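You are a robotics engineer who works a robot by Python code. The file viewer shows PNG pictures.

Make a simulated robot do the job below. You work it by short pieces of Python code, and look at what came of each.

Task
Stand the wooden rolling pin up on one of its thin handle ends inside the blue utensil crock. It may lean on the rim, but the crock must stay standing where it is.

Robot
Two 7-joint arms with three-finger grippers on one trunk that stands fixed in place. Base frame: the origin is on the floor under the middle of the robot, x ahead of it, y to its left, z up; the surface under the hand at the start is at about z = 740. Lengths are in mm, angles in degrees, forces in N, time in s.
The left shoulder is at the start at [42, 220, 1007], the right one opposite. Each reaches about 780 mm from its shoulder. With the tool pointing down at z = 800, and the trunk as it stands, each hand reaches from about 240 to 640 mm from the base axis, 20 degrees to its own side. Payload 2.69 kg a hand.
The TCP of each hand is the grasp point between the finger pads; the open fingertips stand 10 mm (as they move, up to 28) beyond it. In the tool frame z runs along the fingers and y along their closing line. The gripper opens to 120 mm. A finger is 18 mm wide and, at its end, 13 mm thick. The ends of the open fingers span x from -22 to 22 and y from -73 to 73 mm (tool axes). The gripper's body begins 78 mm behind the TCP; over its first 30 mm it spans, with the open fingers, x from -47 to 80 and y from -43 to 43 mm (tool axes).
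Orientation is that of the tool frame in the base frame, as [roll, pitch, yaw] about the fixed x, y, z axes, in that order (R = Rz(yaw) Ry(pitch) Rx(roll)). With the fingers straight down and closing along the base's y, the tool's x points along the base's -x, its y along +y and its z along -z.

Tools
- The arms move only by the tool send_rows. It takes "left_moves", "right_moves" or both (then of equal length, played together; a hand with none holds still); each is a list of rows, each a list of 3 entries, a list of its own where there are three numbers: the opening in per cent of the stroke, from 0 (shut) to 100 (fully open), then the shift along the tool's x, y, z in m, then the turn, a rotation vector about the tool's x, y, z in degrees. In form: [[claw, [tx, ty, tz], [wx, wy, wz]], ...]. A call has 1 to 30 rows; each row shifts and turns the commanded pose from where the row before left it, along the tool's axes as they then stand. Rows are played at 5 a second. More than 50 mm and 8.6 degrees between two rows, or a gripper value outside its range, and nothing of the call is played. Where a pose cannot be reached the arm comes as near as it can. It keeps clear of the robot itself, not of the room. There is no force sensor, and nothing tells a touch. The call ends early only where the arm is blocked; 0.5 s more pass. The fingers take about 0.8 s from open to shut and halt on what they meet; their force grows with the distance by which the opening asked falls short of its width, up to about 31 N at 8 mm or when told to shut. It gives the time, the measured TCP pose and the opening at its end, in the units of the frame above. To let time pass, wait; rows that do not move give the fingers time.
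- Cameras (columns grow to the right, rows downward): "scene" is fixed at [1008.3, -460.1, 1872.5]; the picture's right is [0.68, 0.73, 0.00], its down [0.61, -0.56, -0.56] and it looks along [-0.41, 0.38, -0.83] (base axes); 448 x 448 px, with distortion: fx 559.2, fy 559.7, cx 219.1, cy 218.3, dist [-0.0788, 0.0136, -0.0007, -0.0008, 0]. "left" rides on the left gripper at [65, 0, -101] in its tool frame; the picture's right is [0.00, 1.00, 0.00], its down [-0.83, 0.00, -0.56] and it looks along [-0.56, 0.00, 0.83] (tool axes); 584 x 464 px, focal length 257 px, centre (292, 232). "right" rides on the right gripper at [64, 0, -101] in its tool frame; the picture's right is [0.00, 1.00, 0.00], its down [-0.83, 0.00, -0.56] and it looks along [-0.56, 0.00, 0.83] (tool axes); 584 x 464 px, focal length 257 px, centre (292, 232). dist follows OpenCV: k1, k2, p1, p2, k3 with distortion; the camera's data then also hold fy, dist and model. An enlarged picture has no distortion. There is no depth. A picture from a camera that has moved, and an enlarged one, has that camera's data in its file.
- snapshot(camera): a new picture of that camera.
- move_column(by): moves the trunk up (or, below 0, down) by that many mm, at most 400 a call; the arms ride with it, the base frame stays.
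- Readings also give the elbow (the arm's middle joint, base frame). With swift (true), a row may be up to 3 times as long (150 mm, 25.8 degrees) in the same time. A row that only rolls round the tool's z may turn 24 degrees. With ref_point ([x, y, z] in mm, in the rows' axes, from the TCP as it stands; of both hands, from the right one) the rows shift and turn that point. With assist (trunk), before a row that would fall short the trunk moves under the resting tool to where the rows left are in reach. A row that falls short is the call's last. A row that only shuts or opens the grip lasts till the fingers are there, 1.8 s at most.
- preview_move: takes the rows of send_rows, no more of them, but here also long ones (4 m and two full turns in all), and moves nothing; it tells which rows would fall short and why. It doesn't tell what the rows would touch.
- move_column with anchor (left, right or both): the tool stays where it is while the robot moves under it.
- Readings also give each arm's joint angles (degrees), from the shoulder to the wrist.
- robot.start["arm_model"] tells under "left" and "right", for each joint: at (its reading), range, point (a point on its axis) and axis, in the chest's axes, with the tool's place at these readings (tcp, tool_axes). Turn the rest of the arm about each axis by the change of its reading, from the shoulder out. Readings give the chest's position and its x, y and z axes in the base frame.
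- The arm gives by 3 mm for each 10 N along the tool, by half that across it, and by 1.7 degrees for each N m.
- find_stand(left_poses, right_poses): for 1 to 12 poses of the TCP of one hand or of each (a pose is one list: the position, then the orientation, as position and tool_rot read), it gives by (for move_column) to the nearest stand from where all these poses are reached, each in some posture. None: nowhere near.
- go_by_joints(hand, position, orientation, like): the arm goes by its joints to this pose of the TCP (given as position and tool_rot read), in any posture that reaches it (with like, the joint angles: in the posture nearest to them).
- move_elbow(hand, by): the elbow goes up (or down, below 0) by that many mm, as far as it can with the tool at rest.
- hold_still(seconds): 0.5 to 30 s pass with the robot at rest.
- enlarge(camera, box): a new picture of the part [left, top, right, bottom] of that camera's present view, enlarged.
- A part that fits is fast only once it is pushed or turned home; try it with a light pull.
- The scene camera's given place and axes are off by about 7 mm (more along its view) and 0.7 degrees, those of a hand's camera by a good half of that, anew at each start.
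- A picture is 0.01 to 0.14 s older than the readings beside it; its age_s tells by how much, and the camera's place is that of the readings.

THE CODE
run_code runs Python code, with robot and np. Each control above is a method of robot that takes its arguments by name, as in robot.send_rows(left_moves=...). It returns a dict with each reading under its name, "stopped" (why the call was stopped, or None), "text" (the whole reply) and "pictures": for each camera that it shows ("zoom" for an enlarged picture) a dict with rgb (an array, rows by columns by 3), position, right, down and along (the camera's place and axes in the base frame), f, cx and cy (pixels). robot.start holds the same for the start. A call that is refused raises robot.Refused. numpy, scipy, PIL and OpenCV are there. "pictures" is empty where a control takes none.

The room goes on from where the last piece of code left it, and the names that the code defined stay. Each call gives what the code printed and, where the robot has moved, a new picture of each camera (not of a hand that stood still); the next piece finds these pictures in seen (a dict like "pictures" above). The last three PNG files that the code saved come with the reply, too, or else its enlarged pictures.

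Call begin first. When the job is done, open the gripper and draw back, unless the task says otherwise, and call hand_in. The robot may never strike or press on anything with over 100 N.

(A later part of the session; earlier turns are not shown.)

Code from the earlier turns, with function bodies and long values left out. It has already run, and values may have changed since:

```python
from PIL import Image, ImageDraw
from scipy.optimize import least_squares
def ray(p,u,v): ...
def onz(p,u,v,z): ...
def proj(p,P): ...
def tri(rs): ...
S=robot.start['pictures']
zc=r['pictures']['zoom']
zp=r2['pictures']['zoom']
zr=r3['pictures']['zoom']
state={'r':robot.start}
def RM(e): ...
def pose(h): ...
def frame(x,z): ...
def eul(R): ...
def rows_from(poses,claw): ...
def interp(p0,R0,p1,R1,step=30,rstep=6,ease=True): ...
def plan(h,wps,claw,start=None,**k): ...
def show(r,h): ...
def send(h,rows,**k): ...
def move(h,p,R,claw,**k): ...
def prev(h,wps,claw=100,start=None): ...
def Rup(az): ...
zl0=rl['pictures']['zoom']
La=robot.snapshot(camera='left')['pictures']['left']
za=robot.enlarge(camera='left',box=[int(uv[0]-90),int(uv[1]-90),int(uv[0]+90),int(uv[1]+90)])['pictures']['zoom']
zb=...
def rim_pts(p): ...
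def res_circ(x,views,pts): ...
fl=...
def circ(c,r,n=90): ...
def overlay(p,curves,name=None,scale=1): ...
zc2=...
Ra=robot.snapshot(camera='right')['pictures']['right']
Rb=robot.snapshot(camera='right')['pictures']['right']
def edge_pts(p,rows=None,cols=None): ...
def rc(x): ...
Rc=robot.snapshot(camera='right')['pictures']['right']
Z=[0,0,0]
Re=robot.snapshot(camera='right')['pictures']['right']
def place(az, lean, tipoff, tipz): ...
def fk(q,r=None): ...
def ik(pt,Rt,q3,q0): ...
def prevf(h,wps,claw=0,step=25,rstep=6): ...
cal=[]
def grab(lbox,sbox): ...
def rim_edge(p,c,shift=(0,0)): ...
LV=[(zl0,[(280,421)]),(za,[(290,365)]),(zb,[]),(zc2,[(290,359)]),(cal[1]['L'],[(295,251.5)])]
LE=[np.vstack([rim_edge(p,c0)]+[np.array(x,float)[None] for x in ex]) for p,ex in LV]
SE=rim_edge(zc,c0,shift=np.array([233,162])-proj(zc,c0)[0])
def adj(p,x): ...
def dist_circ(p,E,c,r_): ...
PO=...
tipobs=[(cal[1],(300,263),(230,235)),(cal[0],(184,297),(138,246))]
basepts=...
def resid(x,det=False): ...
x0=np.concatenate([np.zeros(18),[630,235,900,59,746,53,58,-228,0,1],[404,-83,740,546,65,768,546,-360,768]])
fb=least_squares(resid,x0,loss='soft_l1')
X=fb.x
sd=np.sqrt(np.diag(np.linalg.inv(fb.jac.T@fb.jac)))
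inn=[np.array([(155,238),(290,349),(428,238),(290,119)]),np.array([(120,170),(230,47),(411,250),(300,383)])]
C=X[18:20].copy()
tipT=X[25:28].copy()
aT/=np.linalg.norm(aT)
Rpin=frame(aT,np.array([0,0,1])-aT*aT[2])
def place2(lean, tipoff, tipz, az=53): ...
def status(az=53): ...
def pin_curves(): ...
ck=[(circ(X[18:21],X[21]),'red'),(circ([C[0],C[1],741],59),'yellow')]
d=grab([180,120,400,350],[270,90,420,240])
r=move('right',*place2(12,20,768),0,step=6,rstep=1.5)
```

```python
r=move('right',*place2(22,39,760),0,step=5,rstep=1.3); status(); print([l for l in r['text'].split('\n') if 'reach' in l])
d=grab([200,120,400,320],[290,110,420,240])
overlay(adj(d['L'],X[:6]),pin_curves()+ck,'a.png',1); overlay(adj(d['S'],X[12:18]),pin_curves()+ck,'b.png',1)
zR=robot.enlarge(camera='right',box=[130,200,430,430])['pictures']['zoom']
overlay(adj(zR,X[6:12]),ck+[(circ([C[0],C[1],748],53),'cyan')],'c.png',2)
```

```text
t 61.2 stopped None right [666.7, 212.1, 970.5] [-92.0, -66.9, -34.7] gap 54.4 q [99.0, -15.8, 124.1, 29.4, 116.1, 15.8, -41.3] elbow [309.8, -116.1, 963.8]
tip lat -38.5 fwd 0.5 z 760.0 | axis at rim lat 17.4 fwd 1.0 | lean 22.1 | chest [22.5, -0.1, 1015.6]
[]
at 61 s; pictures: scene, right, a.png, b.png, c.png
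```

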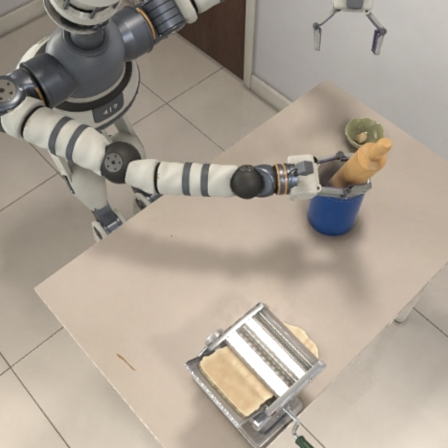

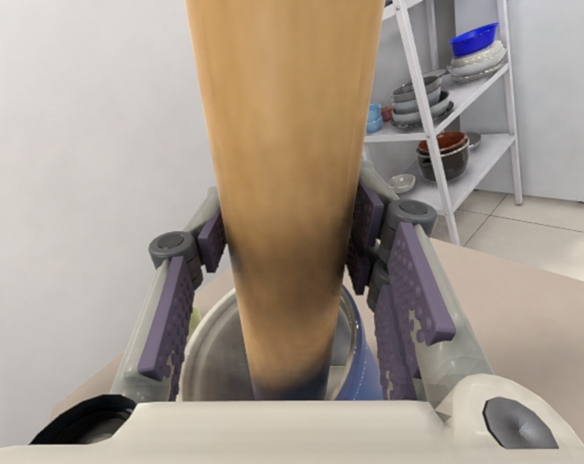

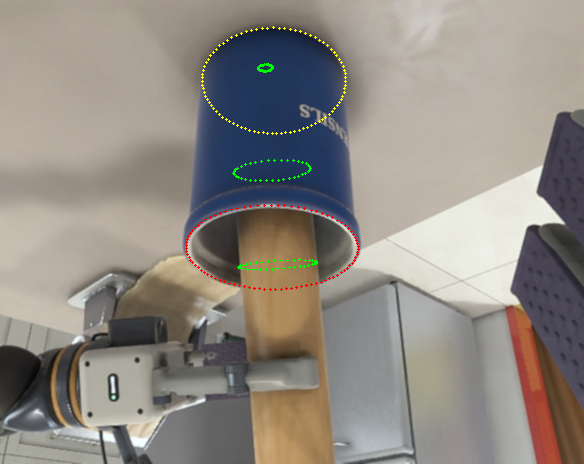

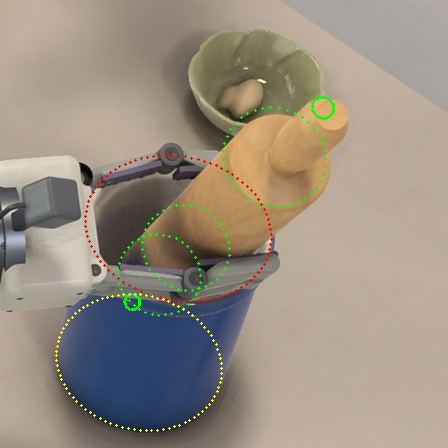

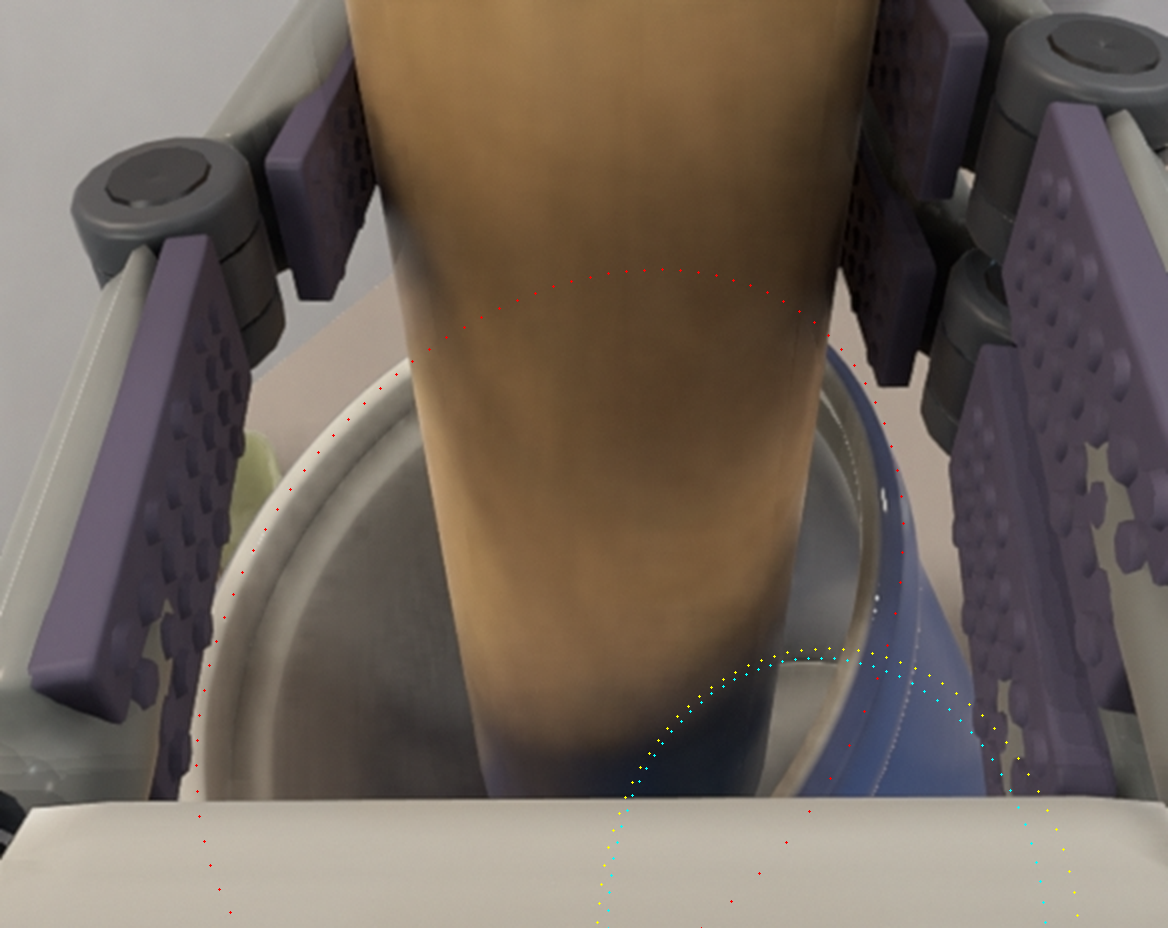

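```python
def pin_edges(p):
    im=p['rgb'].astype(float); s=(im[...,0]-im[...,2])/im.sum(2); o=[]
    for v in (10,100,150):
        m=s[v-2:v+3].mean(0)>0.13; u0=290
        while m[u0-1]:u0-=1
        u1=290
        while m[u1+1]:u1+=1
        o.append((u0,u1))
    return o
print(pin_edges(d['R']))
r=move('right',*place2(23.3,41,754),0,step=3,rstep=0.7); status(); print(pin_edges(r['pictures']['right']))
def nudge(dv,claw=0,n=2):
    R=pose('right')[1]; t=R.inv().apply(np.array(dv,float))/1000/n
    r=robot.send_rows(right_moves=[[claw,[float(a) for a in t],[0,0,0]]]*n+[[claw,[0,0,0],[0,0,0]]]); state['r']=r
    print(r['right_position'],r['right_finger_gap'],r['stopped'],pin_edges(r['pictures']['right'])); status(); return r
for i in range(2): r=nudge([0,0,-2])
```

```text
[(188, 381), (203, 368), (212, 361)]
t 62.7 stopped None right [666.9, 210.2, 960.6] [-91.9, -65.7, -35.0] gap 54.4 q [97.9, -15.9, 125.5, 29.1, 116.6, 16.1, -42.8] elbow [311.2, -118.4, 956.8]
tip lat -41.6 fwd -0.6 z 751.9 | axis at rim lat 21.2 fwd -0.3 | lean 23.3 | chest [22.5, -0.1, 1015.6]
Traceback (most recent call last):
  File "code29", line 12, in <module>
    r=move('right',*place2(23.3,41,754),0,step=3,rstep=0.7); status(); print(pin_edges(r['pictures']['right']))
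                                                                                       ~~~~~~~~~~~~~^^^^^^^^^
KeyError: 'right'
at 63 s; pictures: scene, right
```

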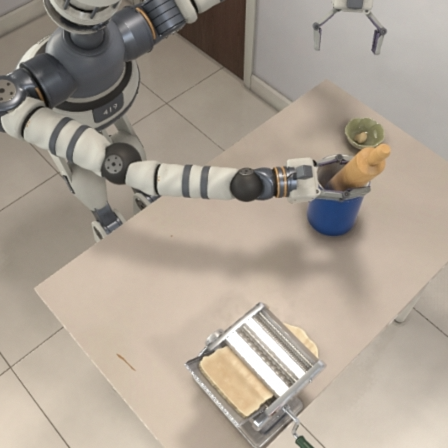

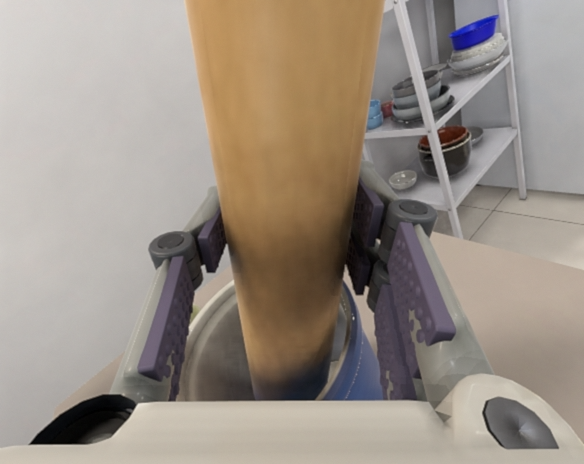

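```python
def snapR(): return robot.snapshot(camera='right')['pictures']['right']
def nudge(dv,claw=0,n=2):
    R=pose('right')[1]; t=R.inv().apply(np.array(dv,float))/1000/n
    r=robot.send_rows(right_moves=[[claw,[float(a) for a in t],[0,0,0]]]*n+[[claw,[0,0,0],[0,0,0]]]); state['r']=r
    print(r['right_position'],r['right_finger_gap'],r['stopped'],pin_edges(snapR())); status(); return r
print(pin_edges(snapR()))
for i in range(2): r=nudge([0,0,-2])
zR=robot.enlarge(camera='right',box=[130,200,430,430])['pictures']['zoom']
overlay(adj(zR,X[6:12]),ck+[(circ([C[0],C[1],748],53),'cyan')],'c.png',2)
```

```text
[(188, 381), (203, 368), (212, 361)]
[666.8, 210.6, 960.4] 54.4 None [(188, 381), (203, 368), (212, 361)]
tip lat -41.6 fwd -0.3 z 751.6 | axis at rim lat 21.1 fwd 0.0 | lean 23.2 | chest [22.5, -0.1, 1015.6]
[666.2, 210.6, 958.5] 54.4 None [(188, 381), (203, 368), (212, 361)]
tip lat -42.1 fwd -0.9 z 749.7 | axis at rim lat 21.5 fwd -0.4 | lean 23.2 | chest [22.5, -0.0, 1015.6]
at 64 s; pictures: scene, right, c.png
```

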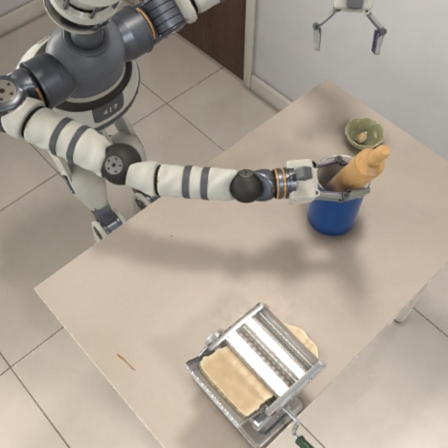

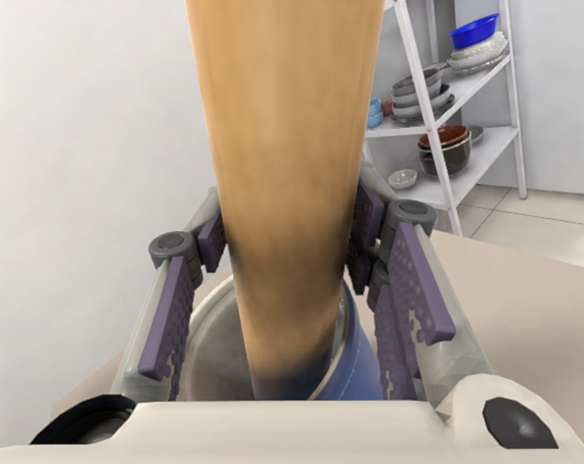

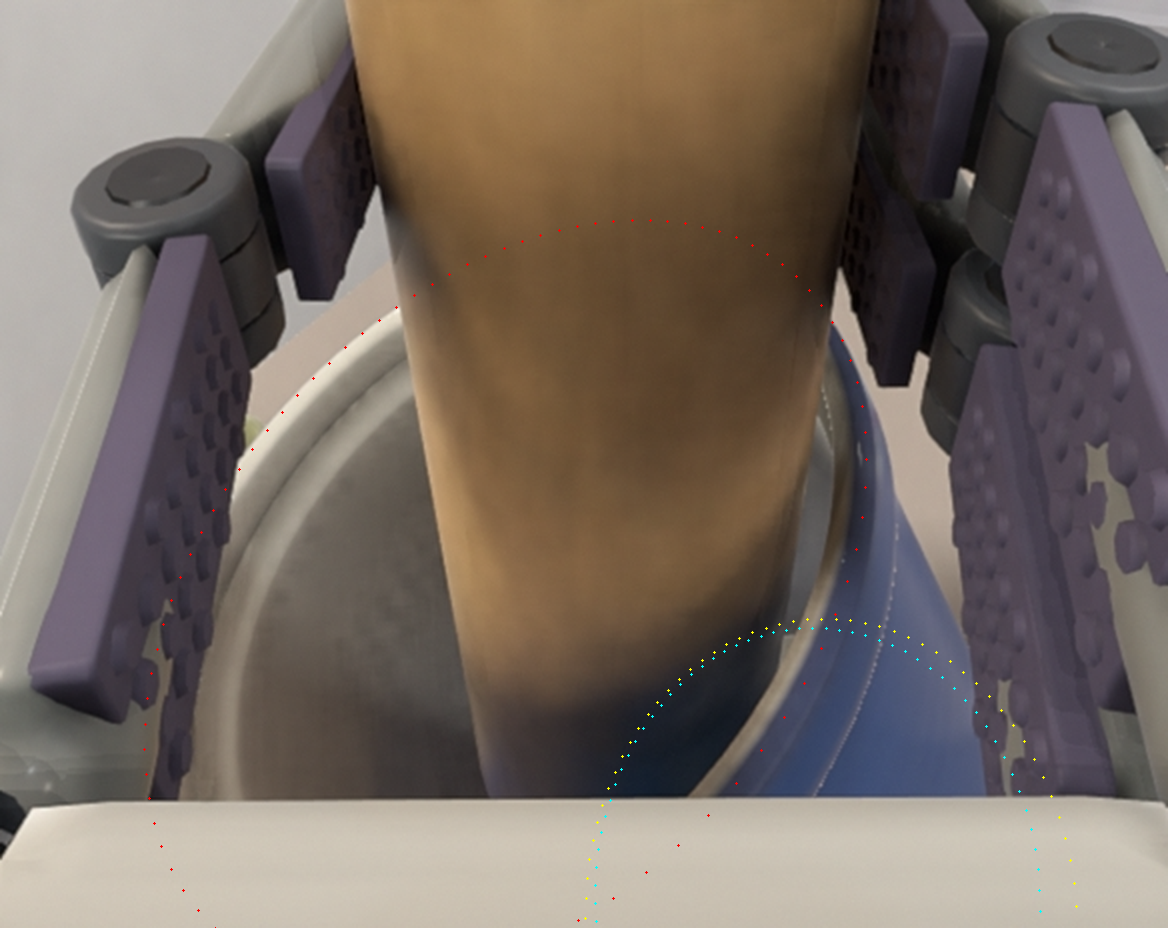

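```python
zR0=zR
r=nudge([0,0,-2]); r=nudge([0,0,-1.5])
zR=robot.enlarge(camera='right',box=[130,200,430,430])['pictures']['zoom']
overlay(adj(zR,X[6:12]),ck+[(circ([C[0],C[1],748],53),'cyan')],'c.png',2)
```

```text
[666.7, 210.1, 958.0] 54.4 None [(188, 381), (203, 368), (212, 361)]
tip lat -41.7 fwd -1.1 z 749.3 | axis at rim lat 22.2 fwd -0.5 | lean 23.3 | chest [22.3, -0.2, 1015.6]
[666.5, 210.1, 958.0] 54.4 None [(188, 381), (203, 368), (212, 361)]
tip lat -41.9 fwd -1.1 z 749.3 | axis at rim lat 22.1 fwd -0.6 | lean 23.3 | chest [22.1, -0.4, 1015.7]
at 66 s; pictures: scene, c.png
```

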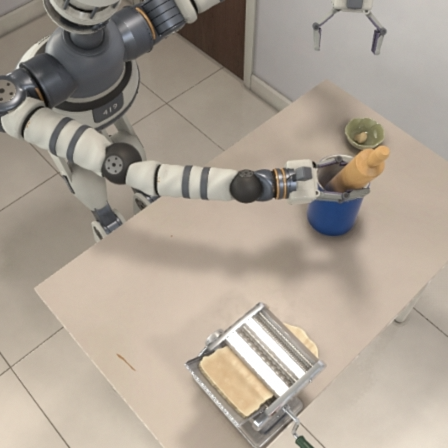

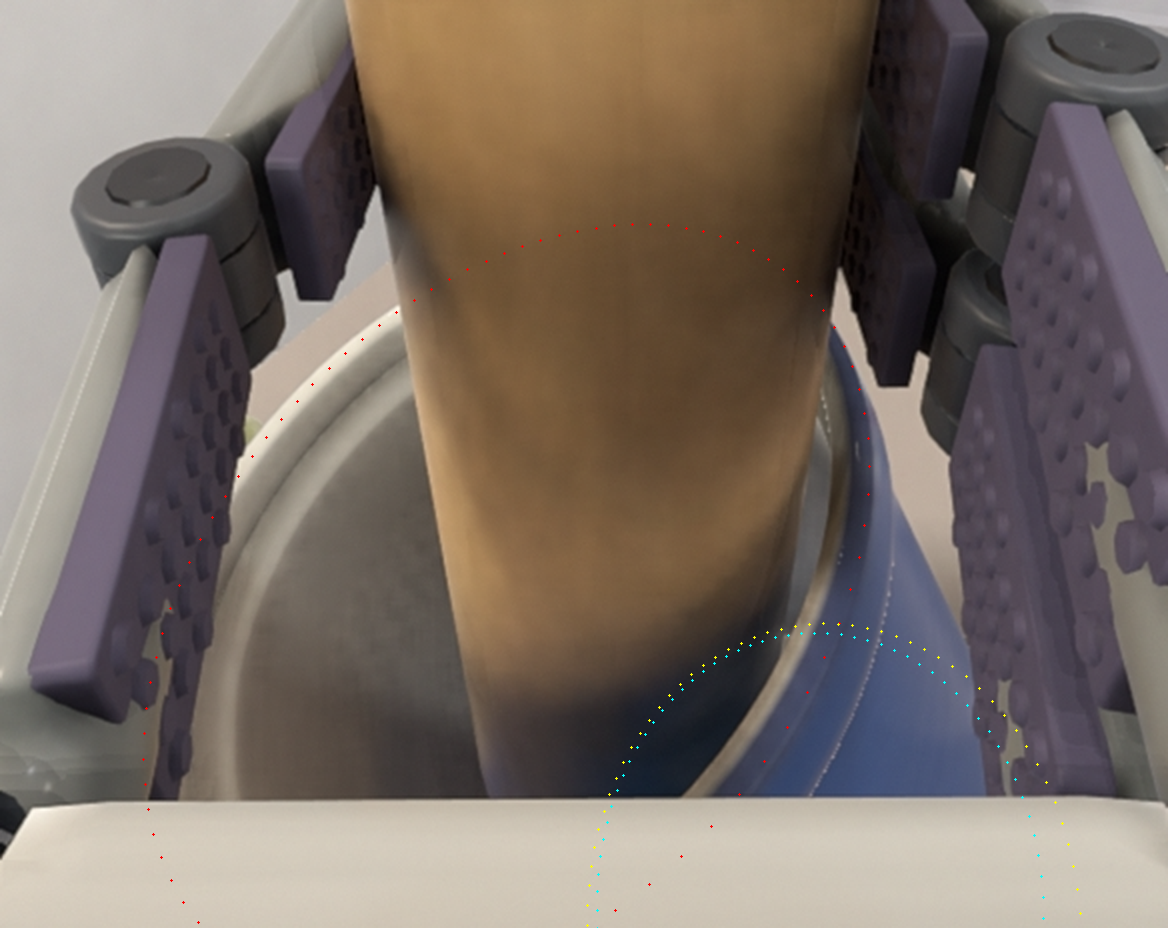

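```python
rows=[]
for c in (38,41,44,47,50,53,56,59): rows+=[[c,Z,Z]]*2
r=send('right',rows); status()
d=grab([200,120,400,320],[290,110,420,240])
zR=robot.enlarge(camera='right',box=[130,200,430,430])['pictures']['zoom']
overlay(adj(d['L'],X[:6]),ck,'a.png',1); overlay(adj(d['S'],X[12:18]),ck,'b.png',1); overlay(zR,[],'c.png',1)
```

```text
t 69.8 stopped None right [667.0, 212.9, 954.9] [-91.7, -65.7, -35.0] gap 70.2 q [96.9, -17.1, 128.5, 27.2, 117.5, 17.0, -47.3] elbow [307.9, -111.3, 956.4]
tip lat -43.2 fwd 1.6 z 746.2 | axis at rim lat 22.1 fwd 2.0 | lean 23.3 | chest [22.1, -0.1, 1015.6]
at 70 s; pictures: scene, right, a.png, b.png, c.png
```

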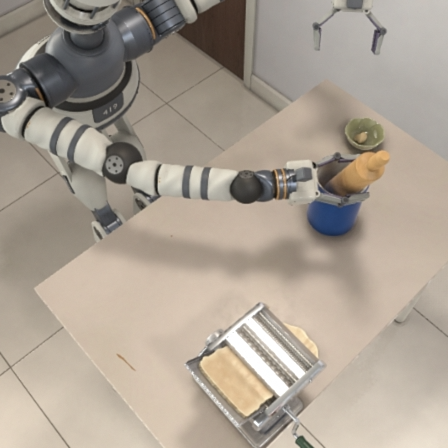

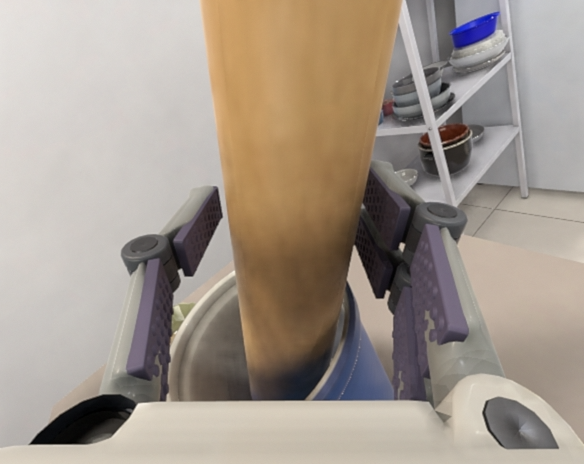

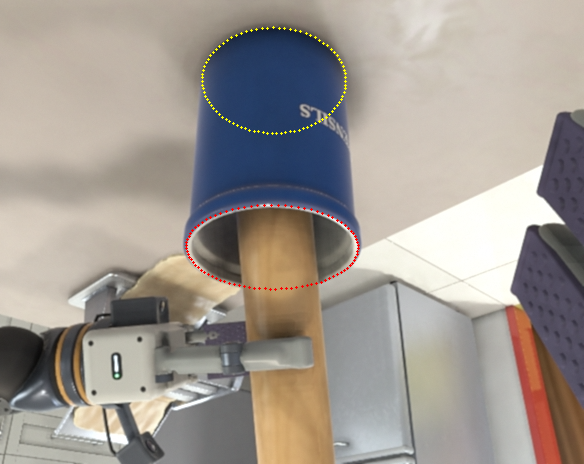

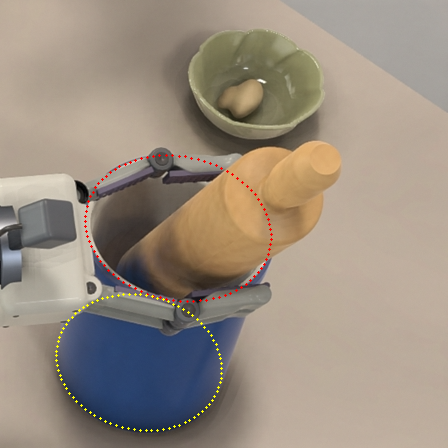

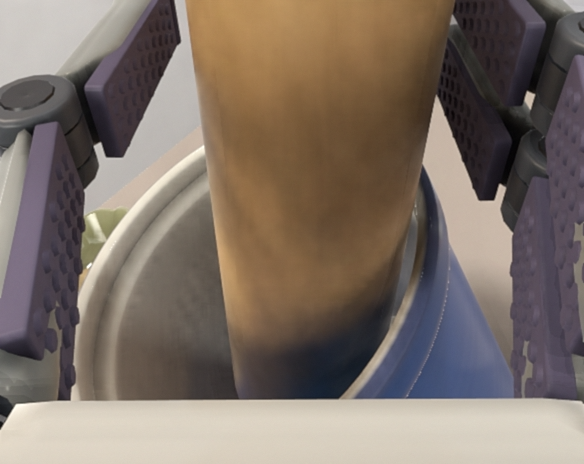

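```python
rows=[]
for c in (62,65,68,72,76,80,85): rows+=[[c,Z,Z]]*2
r=send('right',rows)
d=grab([200,120,400,320],[290,110,420,240])
zR=robot.enlarge(camera='right',box=[130,200,430,430])['pictures']['zoom']
overlay(adj(d['L'],X[:6]),ck,'a.png',1); overlay(adj(d['S'],X[12:18]),ck,'b.png',1); overlay(zR,[],'c.png',1)
p,R=pose('right'); prevf('right',[(p-R.apply([0,0,110])+[0,0,15],R)],claw=85,step=15)
```

```text
t 73.1 stopped None right [667.1, 209.8, 954.8] [-91.6, -65.6, -35.1] gap 102.5 q [97.0, -17.3, 129.1, 26.7, 117.7, 17.4, -48.0] elbow [309.3, -111.5, 956.3]
8 every row is in reach
at 73 s; pictures: scene, right, a.png, b.png, c.png
```

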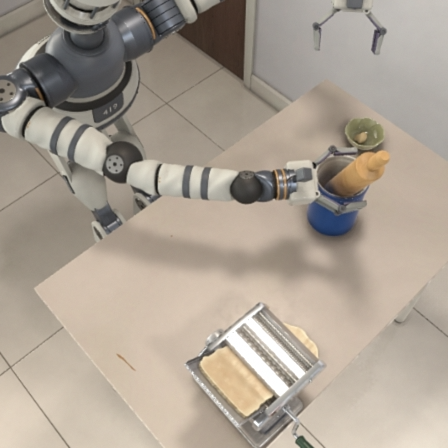

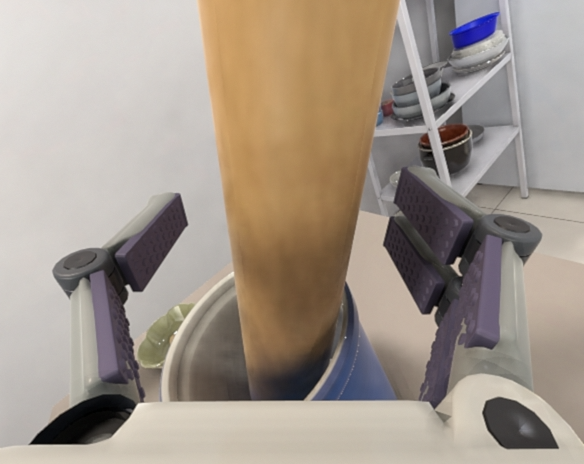

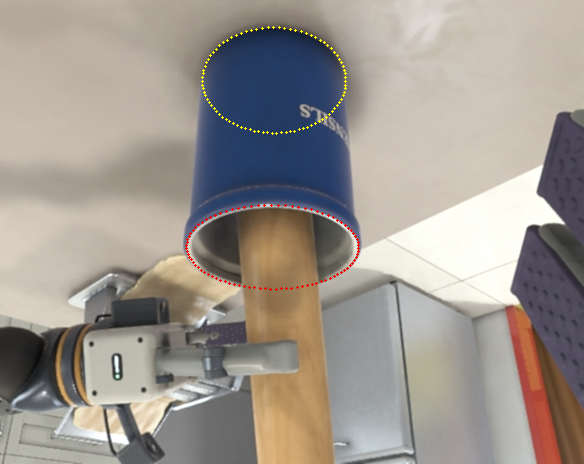

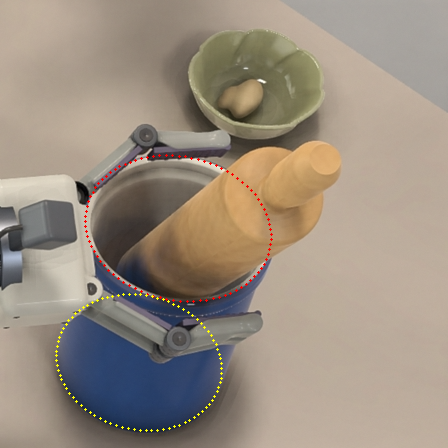

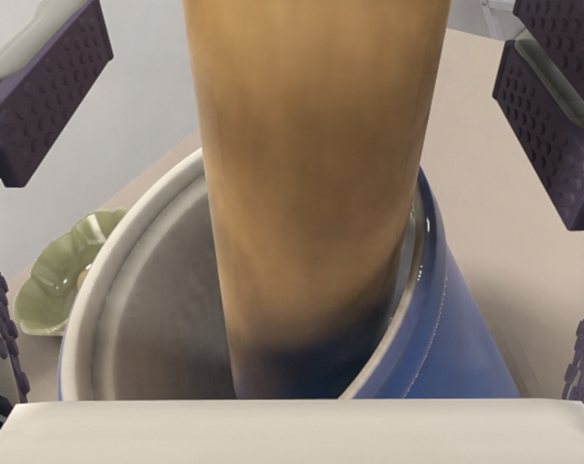

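```python
p,R=pose('right')
move('right',p-R.apply([0,0,110])+[0,0,15],R,85,step=12)
d1=grab([200,120,400,320],[290,110,420,240])
p,R=pose('right')
wp=(np.array([540,30,1040.]),Rup(55))
prevf('right',[wp],claw=100)
```

```text
t 76.2 stopped None right [600.9, 122.4, 970.7] [-91.6, -65.6, -35.4] gap 102.5 q [120.2, 16.3, 71.8, 82.7, 138.0, -17.6, -12.3] elbow [325.9, -276.8, 1037.8]
6 every row is in reach
at 76 s; pictures: scene, right, 133_zoom.png, 134_zoom.png
```

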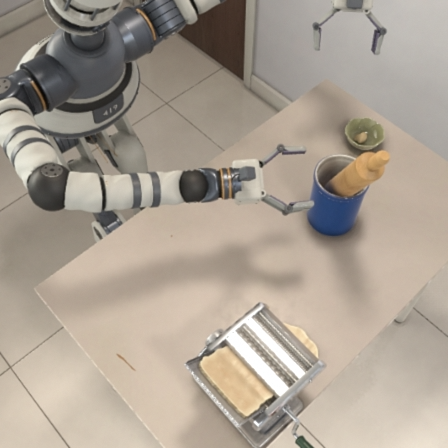

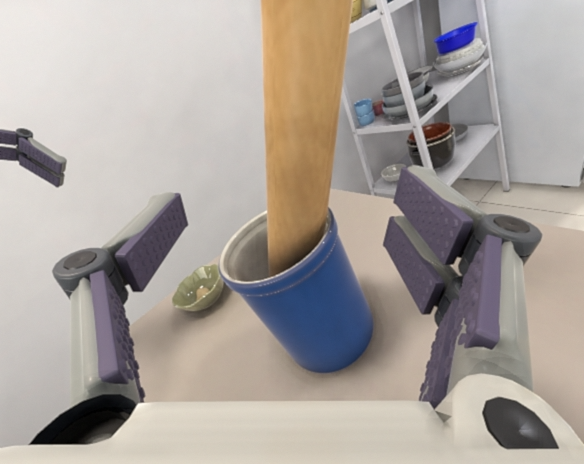

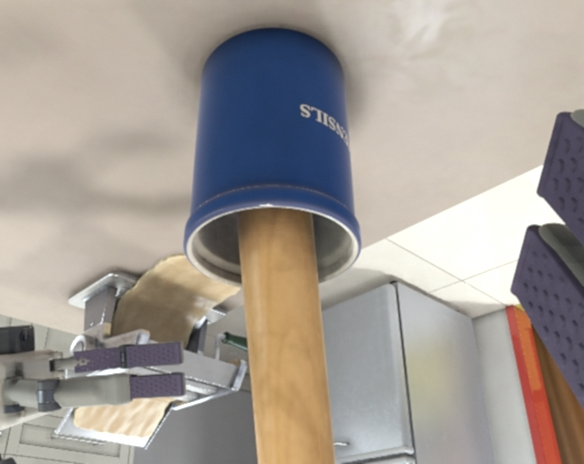

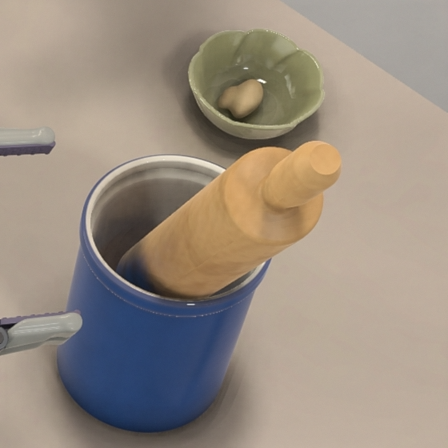

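```python
move('right',*wp,100,step=20,rstep=4)
r=robot.hold_still(seconds=10); state['r']=r
d2=grab([200,120,400,320],[290,110,420,240])
zf=robot.enlarge(camera='scene',box=[290,140,390,240])['pictures']['zoom']
A=np.hstack([d1['S']['rgb'],d2['S']['rgb']]); B=np.hstack([zc['rgb'],zf['rgb']])
Image.fromarray(np.vstack([A,B])).save('cmp.png')
Image.fromarray(np.hstack([S['scene']['rgb'],robot.snapshot(camera='scene')['pictures']['scene']['rgb']])).save('all.png')
```

```text
t 78.7 stopped None right [539.1, 28.9, 1041.8] [81.9, -89.9, 153.3] gap 119.9 q [140.3, 35.8, 60.9, 107.2, 133.6, -18.7, -23.8] elbow [270.5, -369.2, 1110.2]
at 89 s; pictures: scene, right, cmp.png, all.png
```

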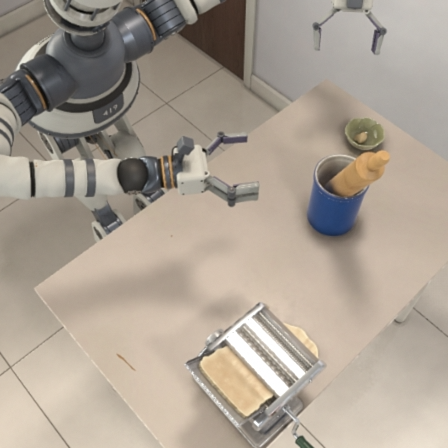

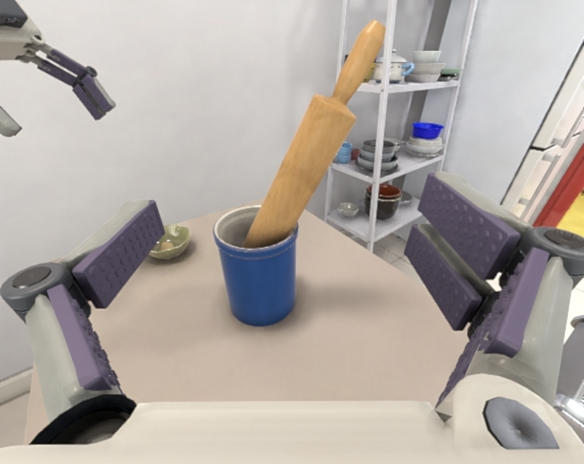

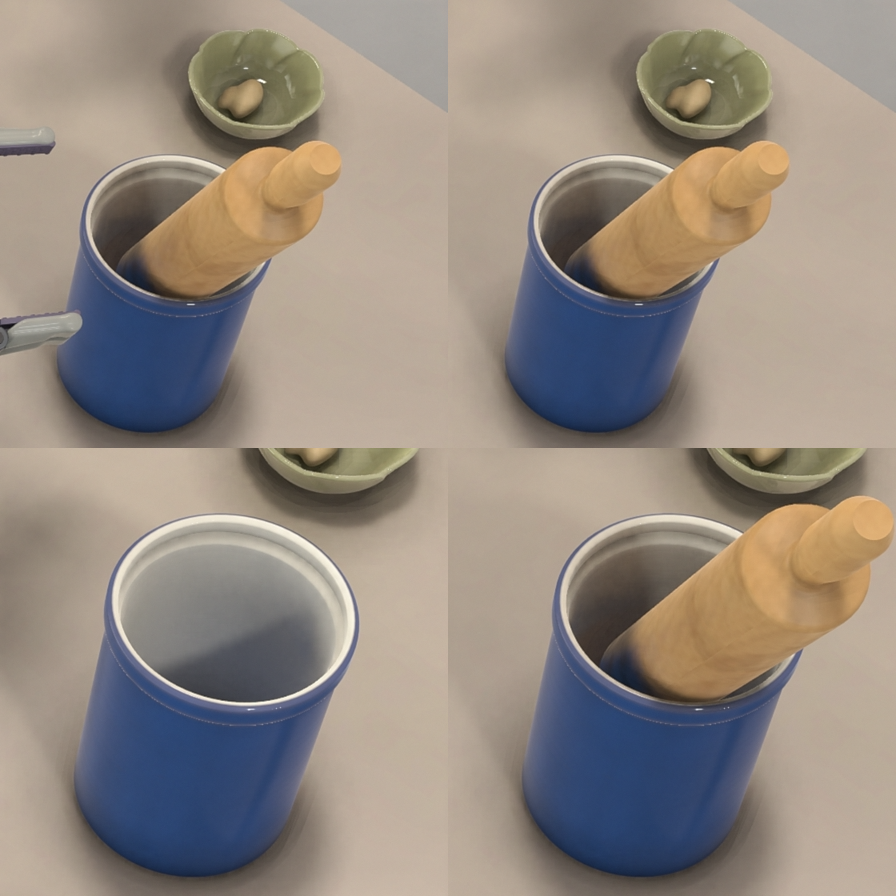

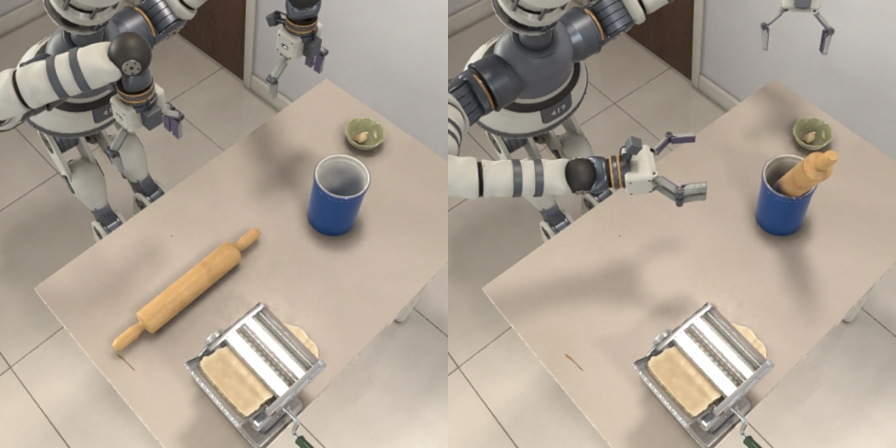

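Request:
hand_in()

```text
Handed in.
```

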